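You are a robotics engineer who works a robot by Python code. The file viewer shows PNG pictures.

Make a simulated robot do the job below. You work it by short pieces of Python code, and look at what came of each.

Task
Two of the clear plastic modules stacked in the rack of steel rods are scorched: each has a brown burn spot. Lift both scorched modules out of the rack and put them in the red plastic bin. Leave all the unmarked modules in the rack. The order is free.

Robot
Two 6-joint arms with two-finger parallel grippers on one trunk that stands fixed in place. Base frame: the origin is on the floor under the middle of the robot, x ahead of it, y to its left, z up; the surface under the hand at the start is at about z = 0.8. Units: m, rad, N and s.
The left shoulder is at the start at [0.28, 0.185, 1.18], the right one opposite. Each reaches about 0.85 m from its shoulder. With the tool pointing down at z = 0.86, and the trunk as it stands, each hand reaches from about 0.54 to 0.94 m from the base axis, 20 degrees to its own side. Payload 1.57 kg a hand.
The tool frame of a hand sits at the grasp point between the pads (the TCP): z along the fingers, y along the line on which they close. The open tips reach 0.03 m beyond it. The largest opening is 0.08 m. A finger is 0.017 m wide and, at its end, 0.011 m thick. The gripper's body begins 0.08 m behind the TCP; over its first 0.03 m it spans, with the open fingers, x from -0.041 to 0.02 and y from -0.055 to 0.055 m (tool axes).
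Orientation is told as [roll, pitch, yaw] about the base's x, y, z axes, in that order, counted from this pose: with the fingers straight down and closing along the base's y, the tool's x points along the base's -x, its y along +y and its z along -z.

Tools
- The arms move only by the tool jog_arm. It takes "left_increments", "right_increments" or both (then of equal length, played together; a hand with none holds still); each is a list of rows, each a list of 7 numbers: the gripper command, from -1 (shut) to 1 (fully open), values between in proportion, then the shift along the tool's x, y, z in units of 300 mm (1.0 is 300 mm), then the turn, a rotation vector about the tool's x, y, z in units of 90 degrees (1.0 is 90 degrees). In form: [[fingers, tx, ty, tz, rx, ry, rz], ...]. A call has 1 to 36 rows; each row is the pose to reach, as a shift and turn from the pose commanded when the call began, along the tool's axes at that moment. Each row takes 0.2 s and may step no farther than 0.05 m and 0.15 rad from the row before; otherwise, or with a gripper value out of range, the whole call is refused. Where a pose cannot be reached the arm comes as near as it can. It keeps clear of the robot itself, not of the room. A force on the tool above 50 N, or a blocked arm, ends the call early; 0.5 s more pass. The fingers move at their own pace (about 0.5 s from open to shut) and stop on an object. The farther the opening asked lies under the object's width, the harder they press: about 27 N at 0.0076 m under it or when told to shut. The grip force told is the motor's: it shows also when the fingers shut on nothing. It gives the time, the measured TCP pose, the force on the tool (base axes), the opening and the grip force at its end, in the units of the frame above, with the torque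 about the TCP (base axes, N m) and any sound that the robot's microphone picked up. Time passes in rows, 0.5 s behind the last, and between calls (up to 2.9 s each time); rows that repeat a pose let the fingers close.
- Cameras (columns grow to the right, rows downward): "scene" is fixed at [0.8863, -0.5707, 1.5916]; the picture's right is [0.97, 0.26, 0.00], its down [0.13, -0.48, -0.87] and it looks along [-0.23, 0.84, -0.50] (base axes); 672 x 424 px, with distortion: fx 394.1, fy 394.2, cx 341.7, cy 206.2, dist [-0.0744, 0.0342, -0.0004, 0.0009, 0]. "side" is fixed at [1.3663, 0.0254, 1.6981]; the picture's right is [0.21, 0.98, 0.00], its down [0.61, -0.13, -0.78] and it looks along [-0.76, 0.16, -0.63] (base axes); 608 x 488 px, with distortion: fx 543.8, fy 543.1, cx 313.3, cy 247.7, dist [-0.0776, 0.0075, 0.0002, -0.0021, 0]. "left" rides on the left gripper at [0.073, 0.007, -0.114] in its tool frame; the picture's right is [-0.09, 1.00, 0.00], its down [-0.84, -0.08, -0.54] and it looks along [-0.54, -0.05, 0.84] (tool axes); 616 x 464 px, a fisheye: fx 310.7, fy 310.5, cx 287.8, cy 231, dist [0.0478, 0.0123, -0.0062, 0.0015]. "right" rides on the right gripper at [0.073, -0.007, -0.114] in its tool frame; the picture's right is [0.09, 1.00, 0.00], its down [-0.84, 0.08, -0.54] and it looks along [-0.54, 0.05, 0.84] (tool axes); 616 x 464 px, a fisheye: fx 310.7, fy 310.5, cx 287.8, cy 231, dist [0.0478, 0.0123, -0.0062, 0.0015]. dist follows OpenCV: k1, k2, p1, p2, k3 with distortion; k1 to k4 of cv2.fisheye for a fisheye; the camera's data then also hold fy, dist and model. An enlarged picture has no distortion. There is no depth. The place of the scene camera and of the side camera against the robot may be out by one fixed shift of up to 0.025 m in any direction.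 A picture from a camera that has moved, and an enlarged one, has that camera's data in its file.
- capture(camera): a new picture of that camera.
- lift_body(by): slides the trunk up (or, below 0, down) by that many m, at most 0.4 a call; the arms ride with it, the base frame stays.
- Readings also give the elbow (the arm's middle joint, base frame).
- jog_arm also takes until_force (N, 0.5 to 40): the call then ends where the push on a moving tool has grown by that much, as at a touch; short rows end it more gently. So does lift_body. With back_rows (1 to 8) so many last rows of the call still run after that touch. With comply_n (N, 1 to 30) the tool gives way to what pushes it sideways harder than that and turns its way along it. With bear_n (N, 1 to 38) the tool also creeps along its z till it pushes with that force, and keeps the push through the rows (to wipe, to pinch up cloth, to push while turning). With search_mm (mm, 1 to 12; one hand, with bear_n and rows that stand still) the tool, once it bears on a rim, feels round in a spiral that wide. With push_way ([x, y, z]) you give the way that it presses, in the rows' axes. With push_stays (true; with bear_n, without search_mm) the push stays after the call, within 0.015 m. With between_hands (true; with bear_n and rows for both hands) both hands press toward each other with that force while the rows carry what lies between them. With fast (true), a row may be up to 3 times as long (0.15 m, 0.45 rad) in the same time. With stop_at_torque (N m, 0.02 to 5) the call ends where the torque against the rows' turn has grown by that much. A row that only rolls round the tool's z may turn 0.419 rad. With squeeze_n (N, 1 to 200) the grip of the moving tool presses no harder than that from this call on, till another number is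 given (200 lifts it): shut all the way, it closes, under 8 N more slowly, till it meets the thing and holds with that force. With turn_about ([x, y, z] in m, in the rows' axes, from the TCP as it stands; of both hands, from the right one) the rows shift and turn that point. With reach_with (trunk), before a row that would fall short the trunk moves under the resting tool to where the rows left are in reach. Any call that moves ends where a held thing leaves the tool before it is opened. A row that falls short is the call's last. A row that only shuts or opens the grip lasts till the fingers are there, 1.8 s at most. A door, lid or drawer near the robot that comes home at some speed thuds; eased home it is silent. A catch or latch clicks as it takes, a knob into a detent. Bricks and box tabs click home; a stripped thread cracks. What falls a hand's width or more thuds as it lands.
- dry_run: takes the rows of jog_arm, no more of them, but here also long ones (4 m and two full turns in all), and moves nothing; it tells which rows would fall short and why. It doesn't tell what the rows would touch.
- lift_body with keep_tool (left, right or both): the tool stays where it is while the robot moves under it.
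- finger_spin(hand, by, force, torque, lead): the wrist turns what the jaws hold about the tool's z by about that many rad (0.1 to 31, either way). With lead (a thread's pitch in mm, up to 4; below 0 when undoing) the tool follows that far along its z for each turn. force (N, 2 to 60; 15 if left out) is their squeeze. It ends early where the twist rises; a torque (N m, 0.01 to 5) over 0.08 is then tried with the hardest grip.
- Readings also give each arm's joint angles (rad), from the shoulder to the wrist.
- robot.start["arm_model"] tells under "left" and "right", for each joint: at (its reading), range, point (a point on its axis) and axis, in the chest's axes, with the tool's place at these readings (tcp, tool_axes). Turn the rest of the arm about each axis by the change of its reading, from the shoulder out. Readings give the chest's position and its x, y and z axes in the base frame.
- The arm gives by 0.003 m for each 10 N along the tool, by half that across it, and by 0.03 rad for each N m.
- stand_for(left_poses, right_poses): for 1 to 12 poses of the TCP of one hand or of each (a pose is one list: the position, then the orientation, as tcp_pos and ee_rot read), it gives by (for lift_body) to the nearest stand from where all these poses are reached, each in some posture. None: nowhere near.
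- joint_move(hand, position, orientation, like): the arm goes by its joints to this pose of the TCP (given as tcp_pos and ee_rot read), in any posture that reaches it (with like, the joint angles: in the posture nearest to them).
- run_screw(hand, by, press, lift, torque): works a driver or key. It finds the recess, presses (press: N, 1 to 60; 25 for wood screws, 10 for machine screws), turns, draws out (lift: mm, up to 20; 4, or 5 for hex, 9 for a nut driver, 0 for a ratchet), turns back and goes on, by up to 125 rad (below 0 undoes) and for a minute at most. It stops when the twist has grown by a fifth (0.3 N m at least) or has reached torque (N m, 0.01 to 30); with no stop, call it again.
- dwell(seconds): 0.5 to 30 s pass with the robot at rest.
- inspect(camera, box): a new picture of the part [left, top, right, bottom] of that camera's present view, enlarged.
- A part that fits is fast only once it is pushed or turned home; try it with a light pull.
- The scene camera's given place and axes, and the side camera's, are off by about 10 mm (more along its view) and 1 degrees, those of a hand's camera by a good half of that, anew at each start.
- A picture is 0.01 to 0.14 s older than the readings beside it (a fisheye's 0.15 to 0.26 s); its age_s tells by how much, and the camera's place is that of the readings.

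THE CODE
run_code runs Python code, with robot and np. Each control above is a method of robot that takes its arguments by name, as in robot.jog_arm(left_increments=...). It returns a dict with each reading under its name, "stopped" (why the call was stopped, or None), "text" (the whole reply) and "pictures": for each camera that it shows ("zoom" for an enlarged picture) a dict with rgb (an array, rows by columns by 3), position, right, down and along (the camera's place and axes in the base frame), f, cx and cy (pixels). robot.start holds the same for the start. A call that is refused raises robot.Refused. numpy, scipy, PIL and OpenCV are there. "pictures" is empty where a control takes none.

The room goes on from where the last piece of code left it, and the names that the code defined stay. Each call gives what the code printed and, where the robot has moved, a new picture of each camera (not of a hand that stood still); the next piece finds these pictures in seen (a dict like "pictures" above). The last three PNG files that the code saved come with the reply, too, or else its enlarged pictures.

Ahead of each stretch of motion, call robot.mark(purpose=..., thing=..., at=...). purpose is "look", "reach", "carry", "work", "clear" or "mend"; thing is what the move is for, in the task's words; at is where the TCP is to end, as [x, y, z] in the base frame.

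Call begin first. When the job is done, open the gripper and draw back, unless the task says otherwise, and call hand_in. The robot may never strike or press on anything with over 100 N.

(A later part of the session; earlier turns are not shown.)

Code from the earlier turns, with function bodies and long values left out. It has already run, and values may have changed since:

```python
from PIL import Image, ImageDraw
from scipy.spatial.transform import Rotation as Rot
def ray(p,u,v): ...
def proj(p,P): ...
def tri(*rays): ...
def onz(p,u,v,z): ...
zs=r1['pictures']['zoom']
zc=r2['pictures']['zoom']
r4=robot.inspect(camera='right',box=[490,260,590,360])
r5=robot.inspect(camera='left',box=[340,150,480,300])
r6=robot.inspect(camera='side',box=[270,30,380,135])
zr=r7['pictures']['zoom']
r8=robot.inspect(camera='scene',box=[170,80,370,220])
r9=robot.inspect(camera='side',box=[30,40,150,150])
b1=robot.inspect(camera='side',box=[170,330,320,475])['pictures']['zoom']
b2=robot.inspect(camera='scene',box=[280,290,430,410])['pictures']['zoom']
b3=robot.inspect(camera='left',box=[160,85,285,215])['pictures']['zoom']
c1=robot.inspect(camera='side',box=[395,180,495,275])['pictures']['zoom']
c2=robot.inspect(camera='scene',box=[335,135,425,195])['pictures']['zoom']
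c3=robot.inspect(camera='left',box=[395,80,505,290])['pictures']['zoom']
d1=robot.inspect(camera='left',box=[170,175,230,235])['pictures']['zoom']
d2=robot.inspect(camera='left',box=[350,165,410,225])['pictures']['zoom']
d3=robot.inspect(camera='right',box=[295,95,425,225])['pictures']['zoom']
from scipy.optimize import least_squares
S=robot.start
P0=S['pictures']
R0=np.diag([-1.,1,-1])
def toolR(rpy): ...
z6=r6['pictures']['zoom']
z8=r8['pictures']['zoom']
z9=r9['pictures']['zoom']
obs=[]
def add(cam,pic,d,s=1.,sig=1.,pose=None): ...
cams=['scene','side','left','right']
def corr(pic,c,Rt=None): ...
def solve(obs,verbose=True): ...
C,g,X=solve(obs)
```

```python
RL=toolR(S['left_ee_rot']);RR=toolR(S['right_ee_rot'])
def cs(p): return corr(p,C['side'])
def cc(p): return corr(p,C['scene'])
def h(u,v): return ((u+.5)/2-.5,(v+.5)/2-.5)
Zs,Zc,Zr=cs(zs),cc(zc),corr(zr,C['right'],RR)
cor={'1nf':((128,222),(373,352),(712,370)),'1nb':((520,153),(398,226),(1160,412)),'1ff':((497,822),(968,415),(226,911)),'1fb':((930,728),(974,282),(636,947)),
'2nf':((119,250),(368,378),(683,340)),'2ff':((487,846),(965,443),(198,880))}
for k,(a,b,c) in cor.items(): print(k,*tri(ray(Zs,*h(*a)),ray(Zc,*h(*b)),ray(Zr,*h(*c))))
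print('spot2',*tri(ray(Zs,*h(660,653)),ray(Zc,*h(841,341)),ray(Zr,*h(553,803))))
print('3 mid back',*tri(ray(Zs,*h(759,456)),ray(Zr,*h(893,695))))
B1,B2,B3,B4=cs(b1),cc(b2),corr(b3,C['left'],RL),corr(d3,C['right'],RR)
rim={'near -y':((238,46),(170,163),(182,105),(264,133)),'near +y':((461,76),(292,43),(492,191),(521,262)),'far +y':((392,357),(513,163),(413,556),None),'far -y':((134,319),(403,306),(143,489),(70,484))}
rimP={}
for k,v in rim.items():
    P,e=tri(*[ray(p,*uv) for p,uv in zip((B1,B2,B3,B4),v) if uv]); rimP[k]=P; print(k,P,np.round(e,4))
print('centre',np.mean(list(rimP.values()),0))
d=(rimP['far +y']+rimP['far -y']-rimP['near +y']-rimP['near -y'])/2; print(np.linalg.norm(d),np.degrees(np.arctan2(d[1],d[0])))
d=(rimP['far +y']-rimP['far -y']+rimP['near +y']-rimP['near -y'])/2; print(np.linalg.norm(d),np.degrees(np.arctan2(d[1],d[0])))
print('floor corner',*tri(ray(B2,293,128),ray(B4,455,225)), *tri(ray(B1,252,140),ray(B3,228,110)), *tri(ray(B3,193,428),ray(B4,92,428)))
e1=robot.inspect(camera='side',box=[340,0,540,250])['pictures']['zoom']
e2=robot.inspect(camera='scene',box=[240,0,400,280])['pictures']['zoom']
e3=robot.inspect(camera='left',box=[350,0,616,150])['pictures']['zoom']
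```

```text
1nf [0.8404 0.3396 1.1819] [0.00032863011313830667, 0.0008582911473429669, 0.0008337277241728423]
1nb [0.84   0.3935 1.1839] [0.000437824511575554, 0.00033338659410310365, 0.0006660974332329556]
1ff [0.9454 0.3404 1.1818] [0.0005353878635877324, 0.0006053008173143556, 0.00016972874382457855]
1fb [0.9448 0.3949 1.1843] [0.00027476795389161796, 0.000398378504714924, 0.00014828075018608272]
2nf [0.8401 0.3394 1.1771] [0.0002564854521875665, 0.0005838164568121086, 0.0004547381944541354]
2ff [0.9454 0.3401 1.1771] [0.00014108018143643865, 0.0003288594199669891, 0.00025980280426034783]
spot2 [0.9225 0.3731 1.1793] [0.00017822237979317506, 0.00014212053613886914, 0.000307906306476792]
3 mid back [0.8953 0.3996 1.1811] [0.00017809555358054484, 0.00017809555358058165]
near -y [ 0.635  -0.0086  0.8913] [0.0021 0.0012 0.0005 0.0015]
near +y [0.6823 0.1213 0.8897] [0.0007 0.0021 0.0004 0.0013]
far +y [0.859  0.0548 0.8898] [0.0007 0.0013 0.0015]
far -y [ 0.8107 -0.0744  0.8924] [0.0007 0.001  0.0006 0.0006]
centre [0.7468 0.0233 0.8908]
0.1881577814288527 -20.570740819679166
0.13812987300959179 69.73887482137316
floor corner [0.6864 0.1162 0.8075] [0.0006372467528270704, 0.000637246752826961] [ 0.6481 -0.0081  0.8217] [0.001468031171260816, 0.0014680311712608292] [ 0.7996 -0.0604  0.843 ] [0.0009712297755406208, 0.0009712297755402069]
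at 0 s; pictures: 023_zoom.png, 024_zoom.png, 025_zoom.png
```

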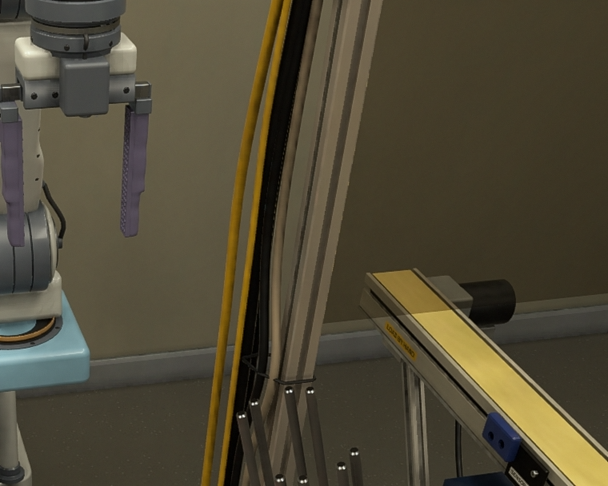

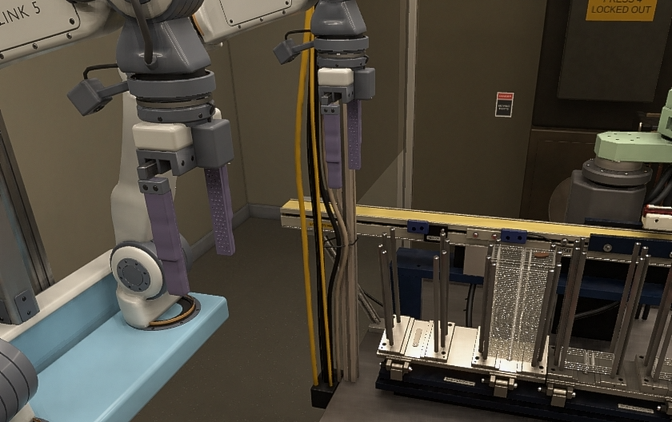

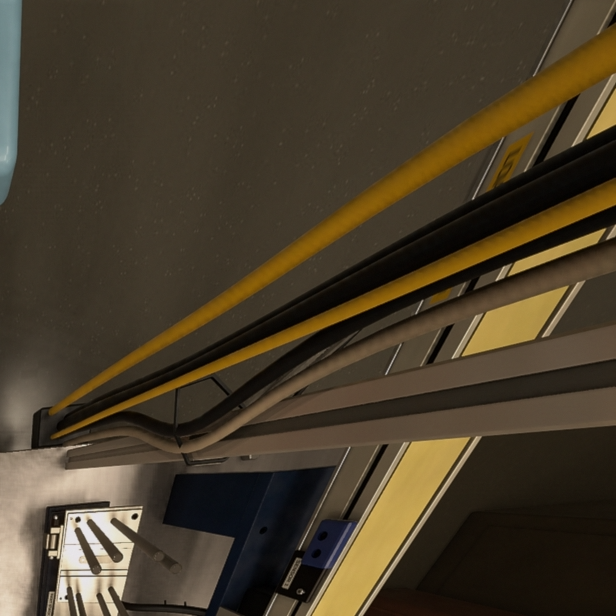

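```python
E1,E2,E3=cs(e1),cc(e2),corr(e3,C['left'],RL)
def curve(pa,la,pb,lb):
    lb=np.array(lb,float); t=np.linspace(0,len(lb)-1,200); pts=np.stack([np.interp(t,range(len(lb)),lb[:,i]) for i in(0,1)],1)
    for a in la:
        best=min((tri(ray(pa,*a),ray(pb,*b)) for b in pts),key=lambda z:z[1][0]); print(best[0],round(best[1][0],4))
print('yellow outer');curve(E1,[(275,5),(255,90),(240,170),(230,260),(220,350)],E2,[(309,12),(304,70),(299,130),(302,220),(310,320),(316,385)])
print('yellow inner');curve(E1,[(288,5),(270,100),(255,200),(243,300)],E2,[(311,12),(314,70),(317,150),(322,240),(329,340)])
print('tan');curve(E1,[(313,5),(298,100),(281,200),(275,300)],E3,[(616,255),(520,285),(420,322),(330,365),(250,415),(190,447)])
print('post');curve(E1,[(365,5),(338,150),(308,300)],E3,[(616,410),(420,430),(250,447),(70,465)])
for th in (0,6,8,10,12,15,20,25):
    t=np.radians(th); tip=np.array([0.893,0.367,1.178]); R=toolR([0,-t,0])
    tcp=tip-R[:,2]*0.03
    r=robot.stand_for(left_poses=[list(tcp)+[0,-t,0],list(tcp+[0,0,.06])+[0,-t,0]])
    print(th,R[:,2],r['text'])
```

```text
yellow outer
[0.5047 0.3849 1.4863] 0.0004
[0.4942 0.3802 1.4134] 0.0002
[0.4862 0.3779 1.3365] 0.0006
[0.4819 0.38   1.2425] 0.0004
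[0.4798 0.3812 1.135 ] 0.0005
yellow inner
[0.5166 0.3914 1.4888] 0.0003
[0.5178 0.3857 1.412 ] 0.0001
[0.5169 0.3839 1.3198] 0.0002
[0.5163 0.3848 1.2143] 0.0003
tan
[0.5412 0.364  1.4467] 0.0611
[0.5279 0.3899 1.3894] 0.03
[0.5208 0.4081 1.3191] 0.0001
[0.5391 0.4085 1.2241] 0.0001
post
[0.5656 0.3998 1.4444] 0.0649
[0.561  0.4295 1.3667] 0.0145
[0.5618 0.4321 1.2337] 0.0001
0 [ 0.  0. -1.] by: None
6 [ 0.1045  0.     -0.9945] by: None
8 [ 0.1392  0.     -0.9903] by: None
10 [ 0.1736  0.     -0.9848] by: None
12 [ 0.2079  0.     -0.9781] by: None
15 [ 0.2588  0.     -0.9659] by: 0.2
20 [ 0.342   0.     -0.9397] by: 0.2
25 [ 0.4226  0.     -0.9063] by: 0.2
at 0 s; pictures: scene, side
```

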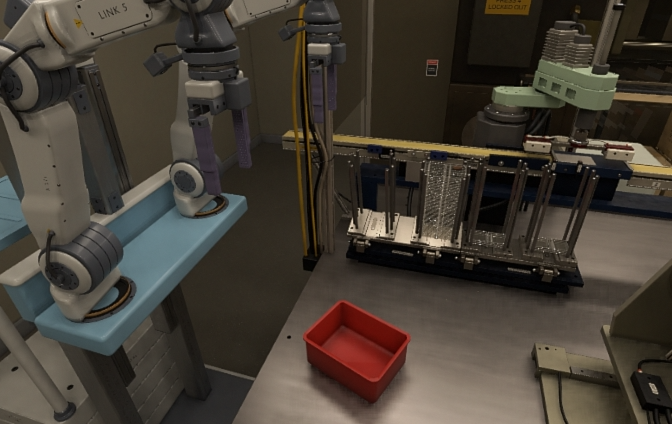

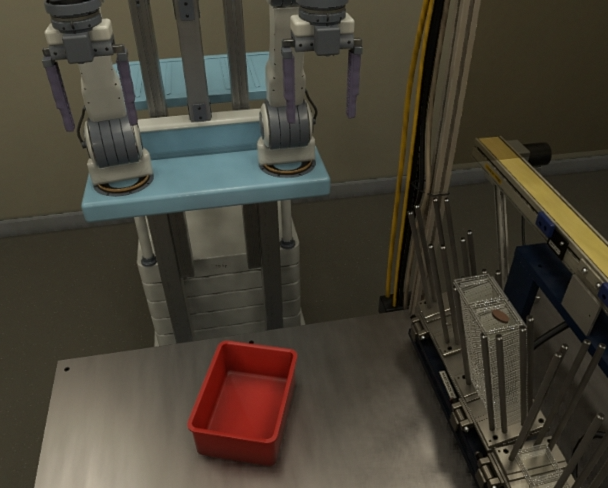

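```python
def onx(p,u,v,x):
    o,d=ray(p,u,v); return o+d*(x-o[0])/d[0]
for n,uv,x in [('1nb',(520,153),.8402),('2nb',(512,186),.8402),('3nb',(572,182),.8402),('3mb',(759,456),.8917),('3fb',(975,768),.9452),('3ff',(535,922),.9452),('1fb',(930,728),.9452),('1mb',(709,418),.8917)]:
    print(n,onx(Zs,*h(*uv),x))
am=S['arm_model']['left']
def fk(q,lift=0.):
    T=np.eye(4); pts=[]
    for i in range(7):
        a=np.array(am['axis'][i]);p=np.array(am['point'][i])
        pts.append((T@np.r_[p,1])[:3])
        if np.linalg.norm(a)<.5: continue
        R=Rot.from_rotvec(a/np.linalg.norm(a)*(q[i]-am['at'][i])).as_matrix()
        M=np.eye(4);M[:3,:3]=R;M[:3,3]=p-R@p;T=T@M
    ch=np.array(S['chest position'])+[0,0,lift]
    return (T@np.r_[am['tcp'],1])[:3]+ch,T[:3,:3]@np.array(am['tool_axes']).T,np.array(pts)+ch
def ik(p,R,lift,q0=None):
    idx=[0,1,3,4,5,6]; q0=np.array(am['at'] if q0 is None else q0)
    def f(x):
        q=np.zeros(7);q[idx]=x; pp,RR_,_=fk(q,lift)
        return np.r_[pp-p,.2*Rot.from_matrix(RR_@R.T).as_rotvec()]
    s=least_squares(f,q0[idx],bounds=np.array(am['range'])[idx].T); q=np.zeros(7);q[idx]=s.x
    return q,np.linalg.norm(s.fun)
for th in (6,8,10,12,15):
  for dz in (0,.05):
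    t=np.radians(th);R=toolR([0,-t,0]);q,e=ik(np.array([.893,.367,1.178+dz])-R[:,2]*.03,R,.2);print(th,dz,q,round(e,4))
R=toolR([0,-np.radians(10),np.radians(-20.5)]);print(ik(np.array([.747,.023,.81])-R[:,2]*.03,R,.2))
f1=robot.inspect(camera='side',box=[465,262,525,322])['pictures']['zoom']
f2=robot.inspect(camera='side',box=[485,295,545,345])['pictures']['zoom']
f3=robot.inspect(camera='scene',box=[440,152,480,180])['pictures']['zoom']
```

```text
1nb [0.8402 0.3935 1.1846]
2nb [0.8402 0.3936 1.1789]
3nb [0.8402 0.4022 1.1781]
3mb [0.8917 0.4024 1.177 ]
3fb [0.9452 0.4024 1.1767]
3ff [0.9452 0.3498 1.1615]
1fb [0.9452 0.3943 1.1852]
1mb [0.8917 0.3937 1.1852]
6 0 [ 0.3021  1.2234  0.      0.5592  0.0327  1.2593 -0.3105] 0.0
6 0.05 [ 0.3021  1.2185  0.      0.3988  0.0315  1.4244 -0.3051] 0.0
8 0 [ 0.3065  1.1594  0.      0.6969  0.046   1.1526 -0.3223] 0.0
8 0.05 [ 0.3064  1.1231  0.      0.601   0.0438  1.2847 -0.316 ] 0.0
10 0 [ 0.3109  1.1111  0.      0.8026  0.0609  1.0625 -0.3361] 0.0
10 0.05 [ 0.3109  1.0638  0.      0.7274  0.0574  1.1848 -0.328 ] 0.0
12 0 [ 0.3154  1.0712  0.      0.8916  0.0777  0.9809 -0.3522] 0.0
12 0.05 [ 0.3154  1.0172  0.      0.828   0.0726  1.0981 -0.342 ] 0.0
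15 0 [ 0.3224  1.0215  0.      1.0061  0.1077  0.8681 -0.3818] 0.0
15 0.05 [ 0.3224  0.9605  0.      0.9535  0.0989  0.9811 -0.3672] 0.0
(array([-0.331 ,  1.6209,  0.    ,  1.2106,  0.0345,  0.1358, -0.0605]), np.float64(9.975372194397808e-12))
at 0 s; pictures: 035_zoom.png, 036_zoom.png, 037_zoom.png
```

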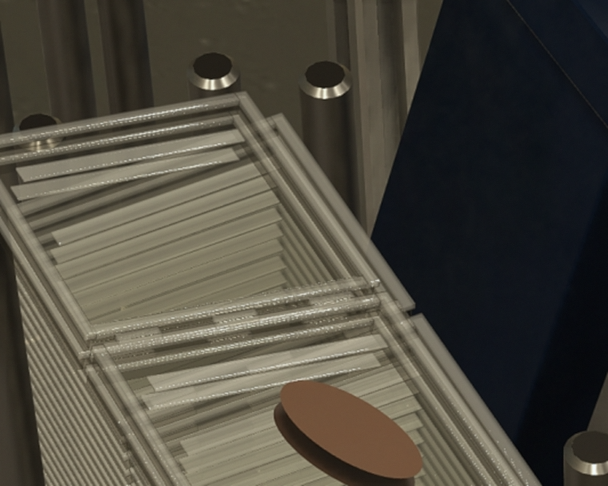

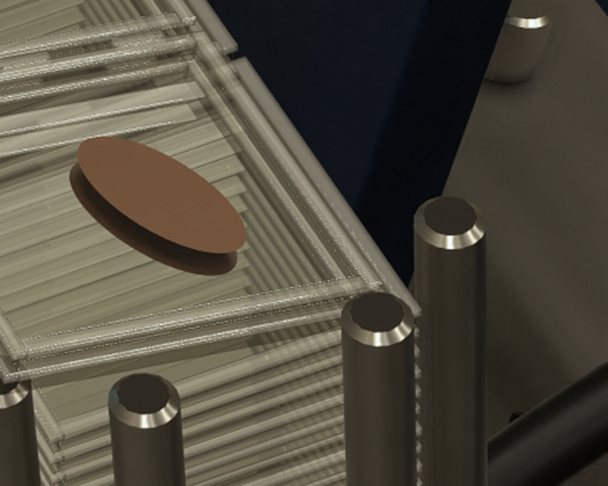

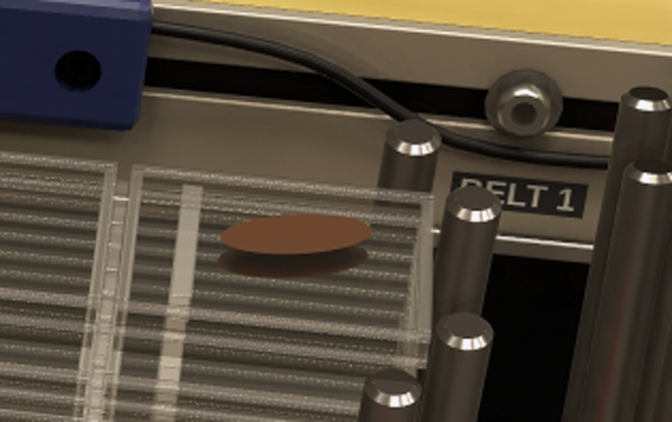

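```python
def row(p0,Rc,p,R,g):
    return [float(g)]+list(Rc.T@(p-p0)/.3)+list(Rot.from_matrix(Rc.T@R).as_rotvec()/(np.pi/2))
p0=np.array(S['left_tcp_pos']);Rc=toolR(S['left_ee_rot'])
for th in (8,12,15):
    t=np.radians(th);R=toolR([0,-t,0]);p=np.array([.893,.367,1.178])-R[:,2]*.03
    print(th,robot.dry_run(left_increments=[row(p0,Rc,p,R,1)])['text'])
for th in (6,8,10,12,13,14):
    t=np.radians(th);R=toolR([0,-t,0]);p=np.array([.893+.0085*np.cos(t)-.004,.367,1.178])-R[:,2]*.03
    p2=np.array([.885,.367,1.178])-R[:,2]*.03
    print(th,robot.stand_for(left_poses=[list(p)+[0,-t,0]])['text'],robot.stand_for(left_poses=[list(p2)+[0,-t,0]])['text'])
```

```text
8 left hand would fall short: row 1 (row 1: the arm is stretched; short by 0.063 m and 0.017 rad; the last pose is in reach with the trunk moved by 0.1 m; with reach_with the robot looks for a place from which the rows are in reach)
12 left hand would fall short: row 1 (row 1: the arm is stretched; short by 0.032 m and 0.017 rad; the last pose is in reach with the trunk moved by 0.05 m; with reach_with the robot looks for a place from which the rows are in reach)
15 left hand would fall short: row 1 (row 1: the arm is stretched; short by 0.006 m and 0.0 rad; the last pose is in reach with the trunk moved by 0.05 m; with reach_with the robot looks for a place from which the rows are in reach)
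6 by: None by: None
8 by: None by: None
10 by: None by: 0.2
12 by: None by: 0.2
13 by: 0.2 by: 0.2
14 by: 0.2 by: 0.2
at 0 s; pictures: scene, side
```

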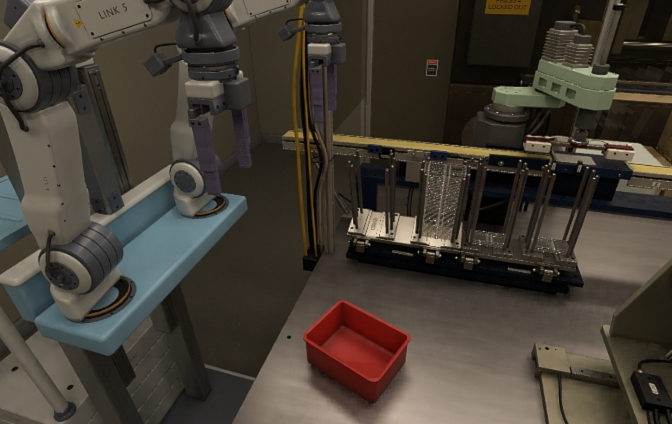

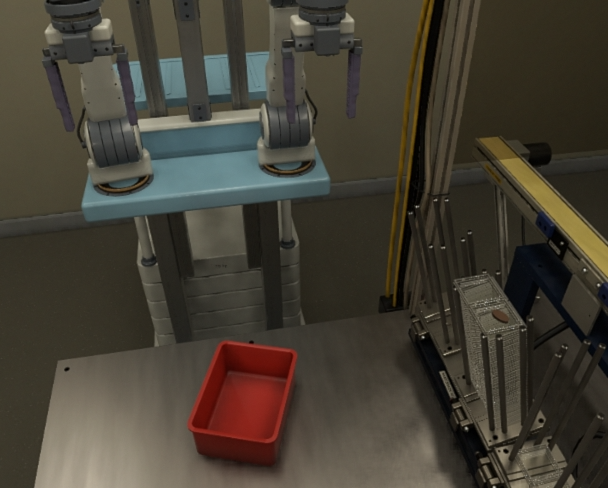

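```python
from scipy.spatial.transform import Slerp
from scipy.interpolate import make_interp_spline
def pose(r): return np.array(r['left_tcp_pos']),toolR(r['left_ee_rot'])
def gcmd(w): return w/.04-1
def bez(ctrl,s):
    c=np.array(ctrl,float)
    while len(c)>1: c=c[:-1]*(1-s)+c[1:]*s
    return c[0]
def path(p0,Rc,ctrl,R1,n,g0,g1,rot_span=(0,1),g_span=(0,1)):
    ss=np.linspace(0,1,400); pts=np.array([bez([p0]+list(ctrl),s) for s in ss])
    L=np.r_[0,np.cumsum(np.linalg.norm(np.diff(pts,axis=0),axis=1))]
    sl=Slerp([0,1],Rot.from_matrix([Rc,R1])); rows=[];P=[]
    for i in range(1,n+1):
        u=i/n; e=u*u*(3-2*u)
        p=np.array([np.interp(e*L[-1],L,pts[:,k]) for k in range(3)])
        a=np.clip((e-rot_span[0])/(rot_span[1]-rot_span[0]),0,1); b=np.clip((e-g_span[0])/(g_span[1]-g_span[0]),0,1)
        rows.append(row(p0,Rc,p,sl(a).as_matrix(),g0+(g1-g0)*b));P.append(p)
    return rows,np.array(P)
Rg=Rot.from_euler('z',.4,degrees=True).as_matrix()@Rot.from_euler('x',3,degrees=True).as_matrix()@Rot.from_euler('y',-8,degrees=True).as_matrix()@R0
tipg=np.array([.894,.367,1.178]); pg=tipg-Rg[:,2]*.03
ph=pg+np.array([0,-.0013,.026])
robot.mark(purpose='reach',thing='the two scorched modules',at=[float(v) for v in ph])
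r=robot.lift_body(by=.18,keep_tool='left'); print(r['text'])
p0,Rc=pose(r)
rows,P=path(p0,Rc,[ph+[-.04,-.03,.06],ph],Rg,14,1,gcmd(.062))
d=robot.dry_run(left_increments=rows); print(d['text'])
if 'short' not in d['text'] or 'no row' in d['text']:
    r=robot.jog_arm(left_increments=rows); print(r['text'])
    p,R=pose(r); print(p-ph,Rot.from_matrix(R@Rg.T).as_rotvec())
```

```text
clock: 3.3
left_tcp_pos: [0.6361, 0.1853, 1.3838]
left_ee_rot: [-0.001, 0.001, 0.0]
left_ft_force: [-0.6, 0.5, 0.3]
left_moment: [0.01, -0.02, -0.01]
left_width: 0.0802
left_finger_force: 0.1
left_joint angles: [0.0, 0.11, 0.0, 1.834, 0.0, 1.197, 0.0]
left_elbow: [0.3513, 0.1825, 1.6833]
right_tcp_pos: [0.5933, -0.1383, 1.564]
right_ee_rot: [0.0, 0.0, 0.001]
right_ft_force: [-0.5, 0.3, 0.5]
right_moment: [0.04, 0.02, -0.02]
right_width: 0.08
right_finger_force: 0.1
right_joint angles: [-0.147, 0.017, 0.0, 1.321, 0.0, 1.805, 0.147]
right_elbow: [0.3213, -0.1788, 1.6868]
trunk travel left (down, up): [-0.955, 0.035]
chest position: [0.2798, -0.0002, 1.3601]
chest axes: [[1.0, 0.0, 0.0], [0.0, 1.0, 0.0], [0.0, 0.0, 1.0]]
every row is in reach
clock: 6.6
left_tcp_pos: [0.8882, 0.3658, 1.2351]
left_ee_rot: [0.047, -0.138, -0.003]
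left_ft_force: [-0.5, -0.2, 0.0]
left_moment: [-0.01, 0.03, -0.03]
left_width: 0.0631
left_finger_force: 0.1
left_joint angles: [0.284, 1.105, 0.0, 0.651, -0.009, 1.241, -0.284]
left_elbow: [0.5766, 0.2747, 1.477]
right_tcp_pos: [0.5934, -0.1383, 1.5644]
right_ee_rot: [0.0, 0.0, 0.001]
right_ft_force: [0.1, -0.1, 0.3]
right_moment: [0.05, 0.04, -0.01]
right_width: 0.08
right_finger_force: 0.1
right_joint angles: [-0.147, 0.017, 0.0, 1.319, 0.0, 1.805, 0.147]
right_elbow: [0.3213, -0.1788, 1.6868]
left joints allow a turn about the tool's z of: [2.618, -3.142]
trunk travel left (down, up): [-0.955, 0.035]
chest position: [0.2799, -0.0002, 1.3601]
chest axes: [[1.0, 0.0, -0.0001], [0.0, 1.0, 0.0], [0.0001, 0.0, 1.0]]
[-0.0016  0.0017  0.0014] [-0.0058  0.0014 -0.0034]
at 7 s; pictures: scene, right, left, side
```

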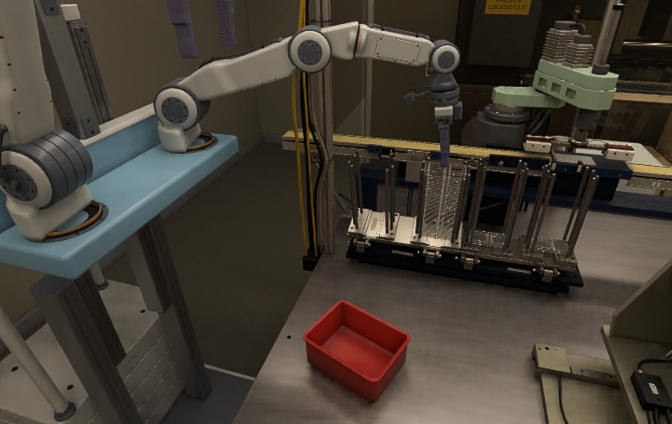

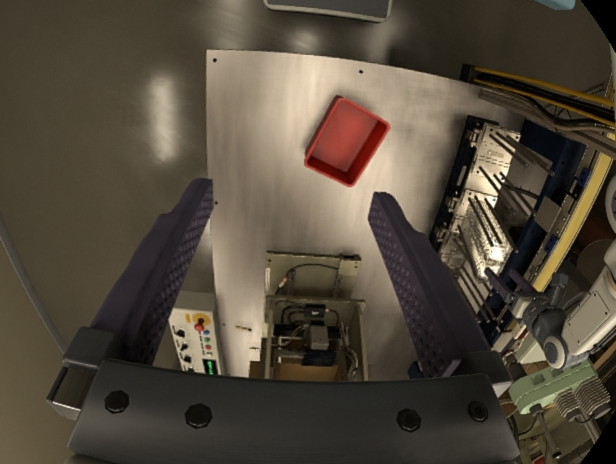

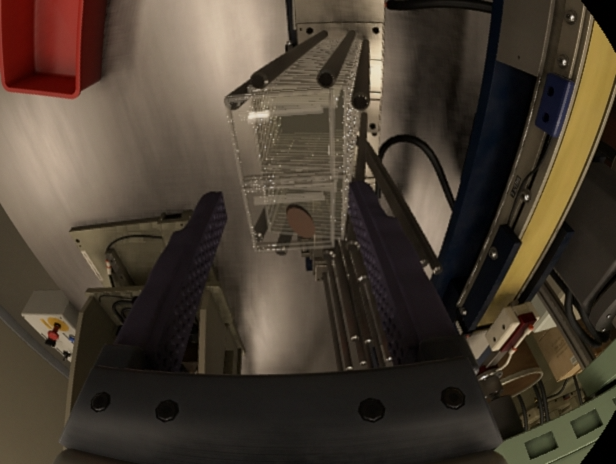

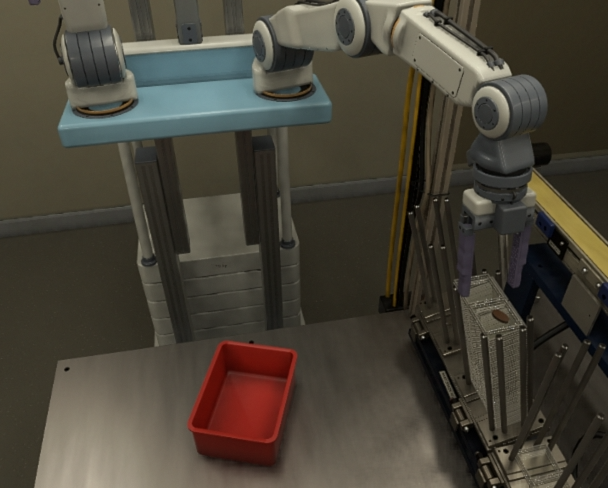

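```python
H=r
g1=robot.inspect(camera='left',box=[200,65,390,265])['pictures']['zoom']
g2=robot.inspect(camera='side',box=[445,260,545,345])['pictures']['zoom']
g3=robot.inspect(camera='scene',box=[405,140,485,200])['pictures']['zoom']
for n,p in zip('abc',(g1,g2,g3)):
    im=Image.fromarray(p['rgb']); im.resize((im.width*2,im.height*2),Image.LANCZOS).save(n+'.png')
```

```text
at 7 s; pictures: a.png, b.png, c.png
```

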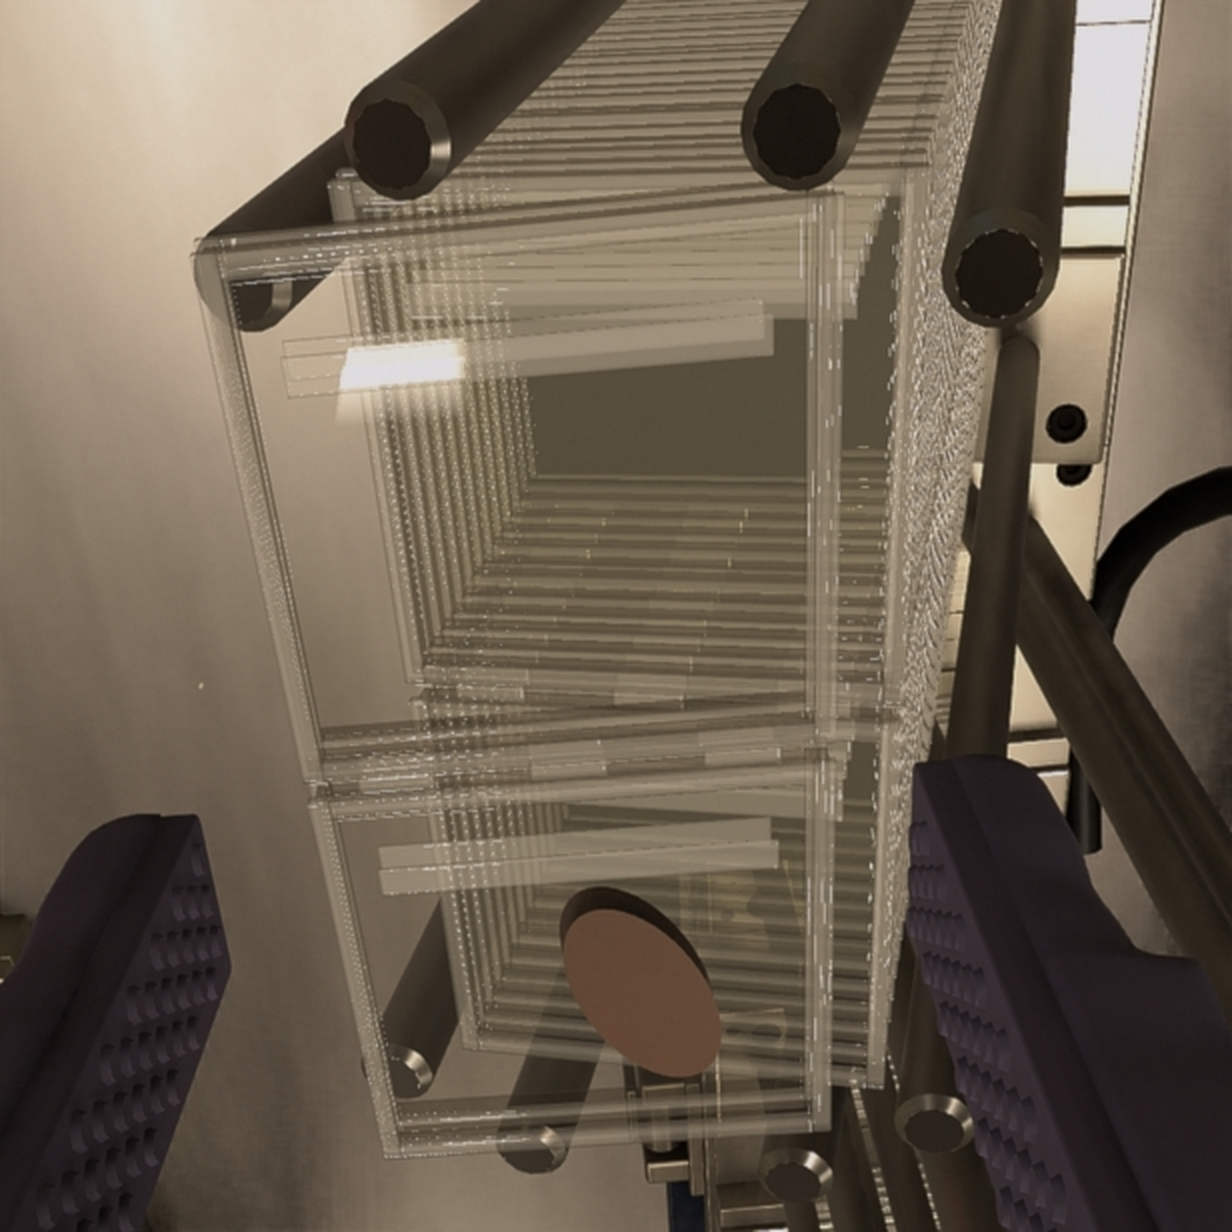

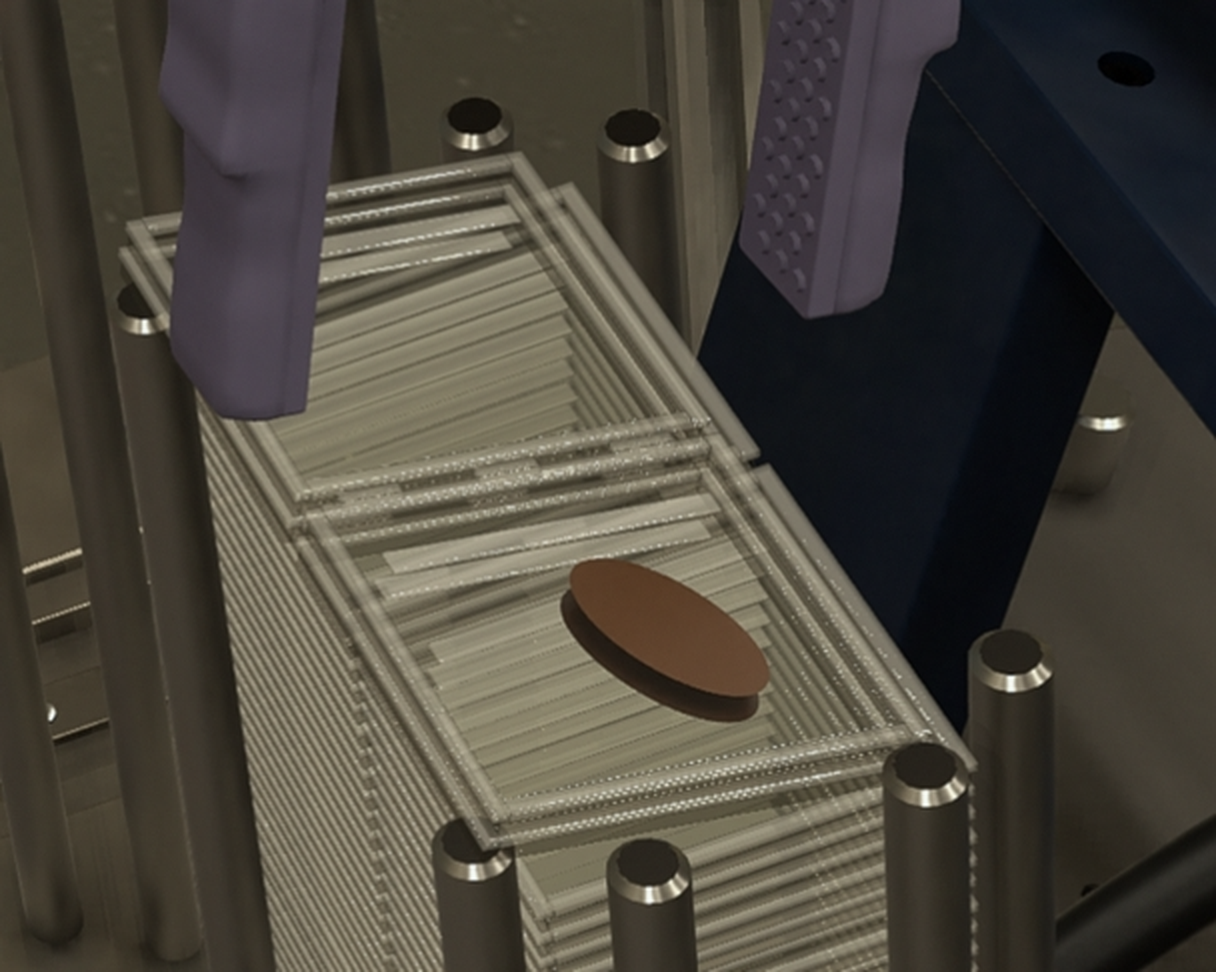

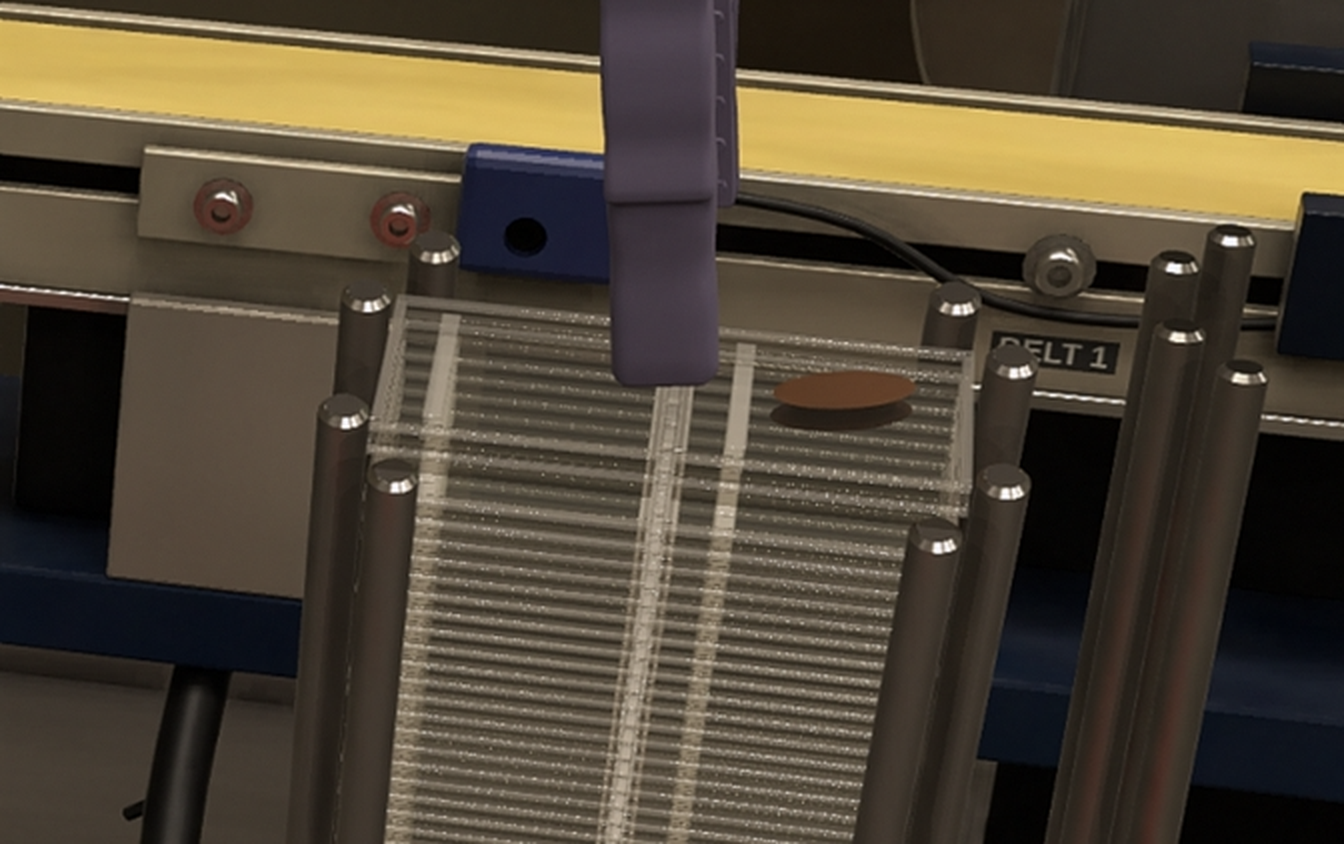

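```python
obs=[o for o in obs if not (o['name']=='FL++' and o['cam']=='side') and not(o['name']=='FL+-' and o['cam']=='left')]
for o in obs:
    if o['name'][0]=='F' and o['cam'] in('side','scene'): o['sig']*=2
n0=len(obs)
add('left',g1,{'B2':(392,143),'B3':(797,131),'B4':(1000,272),'B5':(401,1070),'B6':(532,1152),'B7':(795,1179),'B8':(933,1127),'spot':(642,992),
 '1nf':(191,254),'1ff':(384,1158),'1fb':(830,1131),'1nb':(840,194),'3nb':(925,168),'3fb':(883,1088),'3ff':(466,1049),'2nf':(196,238),
 'FL-+':(198,815),'FL--':(232,970),'FL++':(914,765),'FL+-':(908,922)},2,1.2)
add('side',g2,{'FL--':(305,412),'FL+-':(805,319),'FL++':(739,245),'3nb':(572,182),'3fb':(975,768),'3ff':(535,922)},2,1.)
add('scene',g3,{'FL+-':(735,205)},2,1.)
for o in obs[n0:]:
    if o['cam']=='left': o['Rt']=toolR(H['left_ee_rot'])
    if o['name'][0]=='F': o['hp']=(*pose(H),H['left_width'])
n1=len(obs)
for k,(a,b,c) in cor.items():
    add('side',zs,{k:a},2,1.5);add('scene',zc,{k:b},2,1.5);add('right',zr,{k:c},2,1.5)
for o in obs[n1:]:
    if o['cam']=='right': o['Rt']=RR
C,g,X=solve(obs)
p,R=pose(H)
for k in X:
    if k[0] in '123': print(k,'in tool',R.T@(X[k]-p)-[0,0,.03+g[2]])
```

```text
rms 0.7610411771822337
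right B5 [ 1.5049 -0.7525]
left FL-+ [-1.6345  0.2172]
left FL++ [-6.4328  0.0927]
left B5 [-2.3319  1.3404]
left spot [1.5585 0.7092]
left 3ff [-1.6381 -0.3524]
left FL-- [1.5079 0.6383]
scene FL+- [-2.1024  0.9078]
scene 1nf [-1.6214  1.2928]
right 1nb [1.5278 0.2705]
scene 1ff [1.5812 0.6175]
scene [ 0.008  -0.0201  0.0193 -0.0131  0.0032  0.0161]
side [ 0.0098 -0.0047  0.0141  0.0035  0.0008  0.0117]
left [-0.0005  0.0016  0.0011  0.0126  0.0032 -0.0074]
right [-0.0013 -0.0021  0.0039  0.0072 -0.006   0.012 ]
[-0.0003  0.0007 -0.0002]
1fb [0.9473 0.3961 1.1863] [0.0004 0.0003 0.0011]
1ff [0.948  0.3415 1.1834] [0.0004 0.0003 0.001 ]
1nb [0.8419 0.3954 1.1846] [0.0003 0.0003 0.0011]
1nf [0.8421 0.3411 1.1825] [0.0003 0.0002 0.0011]
2ff [0.9479 0.3415 1.1785] [0.0004 0.0004 0.0011]
2nf [0.842 0.341 1.178] [0.0003 0.0002 0.0011]
3fb [0.9481 0.4037 1.1789] [0.0003 0.0003 0.001 ]
3ff [0.9483 0.351  1.1637] [0.0003 0.0004 0.0011]
3nb [0.8421 0.4037 1.179 ] [0.0003 0.0003 0.0011]
A1 [0.6509 0.3426 1.1732] [0.0005 0.0005 0.0013]
A2 [0.6399 0.3585 1.1777] [0.0005 0.0006 0.0013]
A3 [0.6397 0.3909 1.1872] [0.0005 0.0006 0.0013]
A4 [0.6506 0.4068 1.1918] [0.0005 0.0006 0.0013]
A5 [0.747  0.3425 1.1736] [0.0004 0.0005 0.0012]
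A6 [0.7577 0.3582 1.1785] [0.0004 0.0004 0.0012]
A7 [0.7575 0.3909 1.1873] [0.0004 0.0005 0.0012]
A8 [0.7466 0.4071 1.1918] [0.0004 0.0005 0.0012]
B1 [0.8472 0.3424 1.1738] [0.0003 0.0004 0.0011]
B2 [0.8361 0.3588 1.1781] [0.0003 0.0002 0.0011]
B3 [0.8361 0.3914 1.1875] [0.0002 0.0002 0.0011]
B4 [0.847  0.4072 1.1921] [0.0003 0.0003 0.0011]
B5 [0.9429 0.3432 1.1737] [0.0003 0.0003 0.001 ]
B6 [0.9539 0.3592 1.1786] [0.0003 0.0003 0.001 ]
B7 [0.9539 0.3915 1.1878] [0.0003 0.0002 0.001 ]
B8 [0.9428 0.4073 1.1923] [0.0003 0.0003 0.001 ]
h1 [0.5609 0.0499 0.8007] [0.0016 0.0013 0.0021]
h2 [ 0.5612 -0.3452  0.7995] [0.0021 0.002  0.0031]
spot [0.9246 0.3749 1.185 ] [0.0003 0.0003 0.001 ]
1fb in tool [-0.0517  0.0278  0.0281]
1ff in tool [-0.0522 -0.0268  0.0285]
1nb in tool [0.0529 0.0274 0.0152]
1nf in tool [ 0.0529 -0.027   0.0148]
2ff in tool [-0.0514 -0.0271  0.0334]
2nf in tool [ 0.0536 -0.0273  0.0192]
3fb in tool [-0.0515  0.035   0.0359]
3ff in tool [-0.0498 -0.0183  0.0485]
3nb in tool [0.0535 0.0355 0.0212]
at 7 s; pictures: none, as the robot has not moved
```

```python
obs=[o for o in obs if not(o['name']=='FL+-' and o['cam']=='left')]
C,g,X=solve(obs,False); print(g)
p,R=pose(H)
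ctr=np.mean([X[k] for k in('1fb','1ff','1nb','1nf')],0); ct=R.T@(ctr-p); print('centre in tool',ct)
dy=float(np.clip(ct[1]-.0003,-.001,.001))
zz=[3,8,13,18,21.5,24,25.4,26.2,26.8,27.3,27.8,28.3,28.8,29.3]
rows=[[gcmd(.062),0,dy*min(1,z/18)/.3,z/300,0,0,0] for z in zz]
robot.mark(purpose='reach',thing='the two scorched modules',at=[float(v) for v in p+R@[0,dy,.0275]])
r=robot.jog_arm(left_increments=rows,until_force=2.0); print(r['text'])
p2,R2=pose(r); print('moved',R.T@(p2-p))
g1=robot.inspect(camera='left',box=[200,120,390,290])['pictures']['zoom']
g2=robot.inspect(camera='side',box=[445,260,545,345])['pictures']['zoom']
g3=robot.inspect(camera='scene',box=[405,140,485,200])['pictures']['zoom']
def save3(*ps):
    for n,p in zip('abc',ps):
        im=Image.fromarray(p['rgb']); im.resize((im.width*2,im.height*2),Image.LANCZOS).save(n+'.png')
save3(g1,g2,g3)
```

```text
[-0.0002  0.0008 -0.0003]
centre in tool [0.0005 0.0003 0.0514]
clock: 9.8
left_tcp_pos: [0.8943, 0.3658, 1.2064]
left_ee_rot: [0.047, -0.138, -0.003]
left_ft_force: [-0.2, -0.1, 0.2]
left_moment: [-0.01, 0.03, 0.0]
left_width: 0.0631
left_finger_force: 0.1
left_joint angles: [0.284, 1.152, 0.0, 0.646, -0.009, 1.197, -0.283]
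left_elbow: [0.583, 0.2725, 1.4633]
right_tcp_pos: [0.5933, -0.1383, 1.5644]
right_ee_rot: [0.0, 0.0, 0.001]
right_ft_force: [0.2, 0.1, 0.2]
right_moment: [0.0, -0.02, 0.01]
right_width: 0.08
right_finger_force: 0.1
right_joint angles: [-0.147, 0.017, 0.0, 1.319, 0.0, 1.805, 0.147]
right_elbow: [0.3213, -0.1788, 1.6868]
left joints allow a turn about the tool's z of: [2.618, -3.142]
trunk travel left (down, up): [-0.955, 0.035]
chest position: [0.2799, -0.0002, 1.3601]
chest axes: [[1.0, 0.0, -0.0001], [0.0, 1.0, 0.0], [0.0001, 0.0, 1.0]]
moved [-0.0021 -0.0014  0.0292]
at 10 s; pictures: scene, left, side, a.png, b.png, c.png
```

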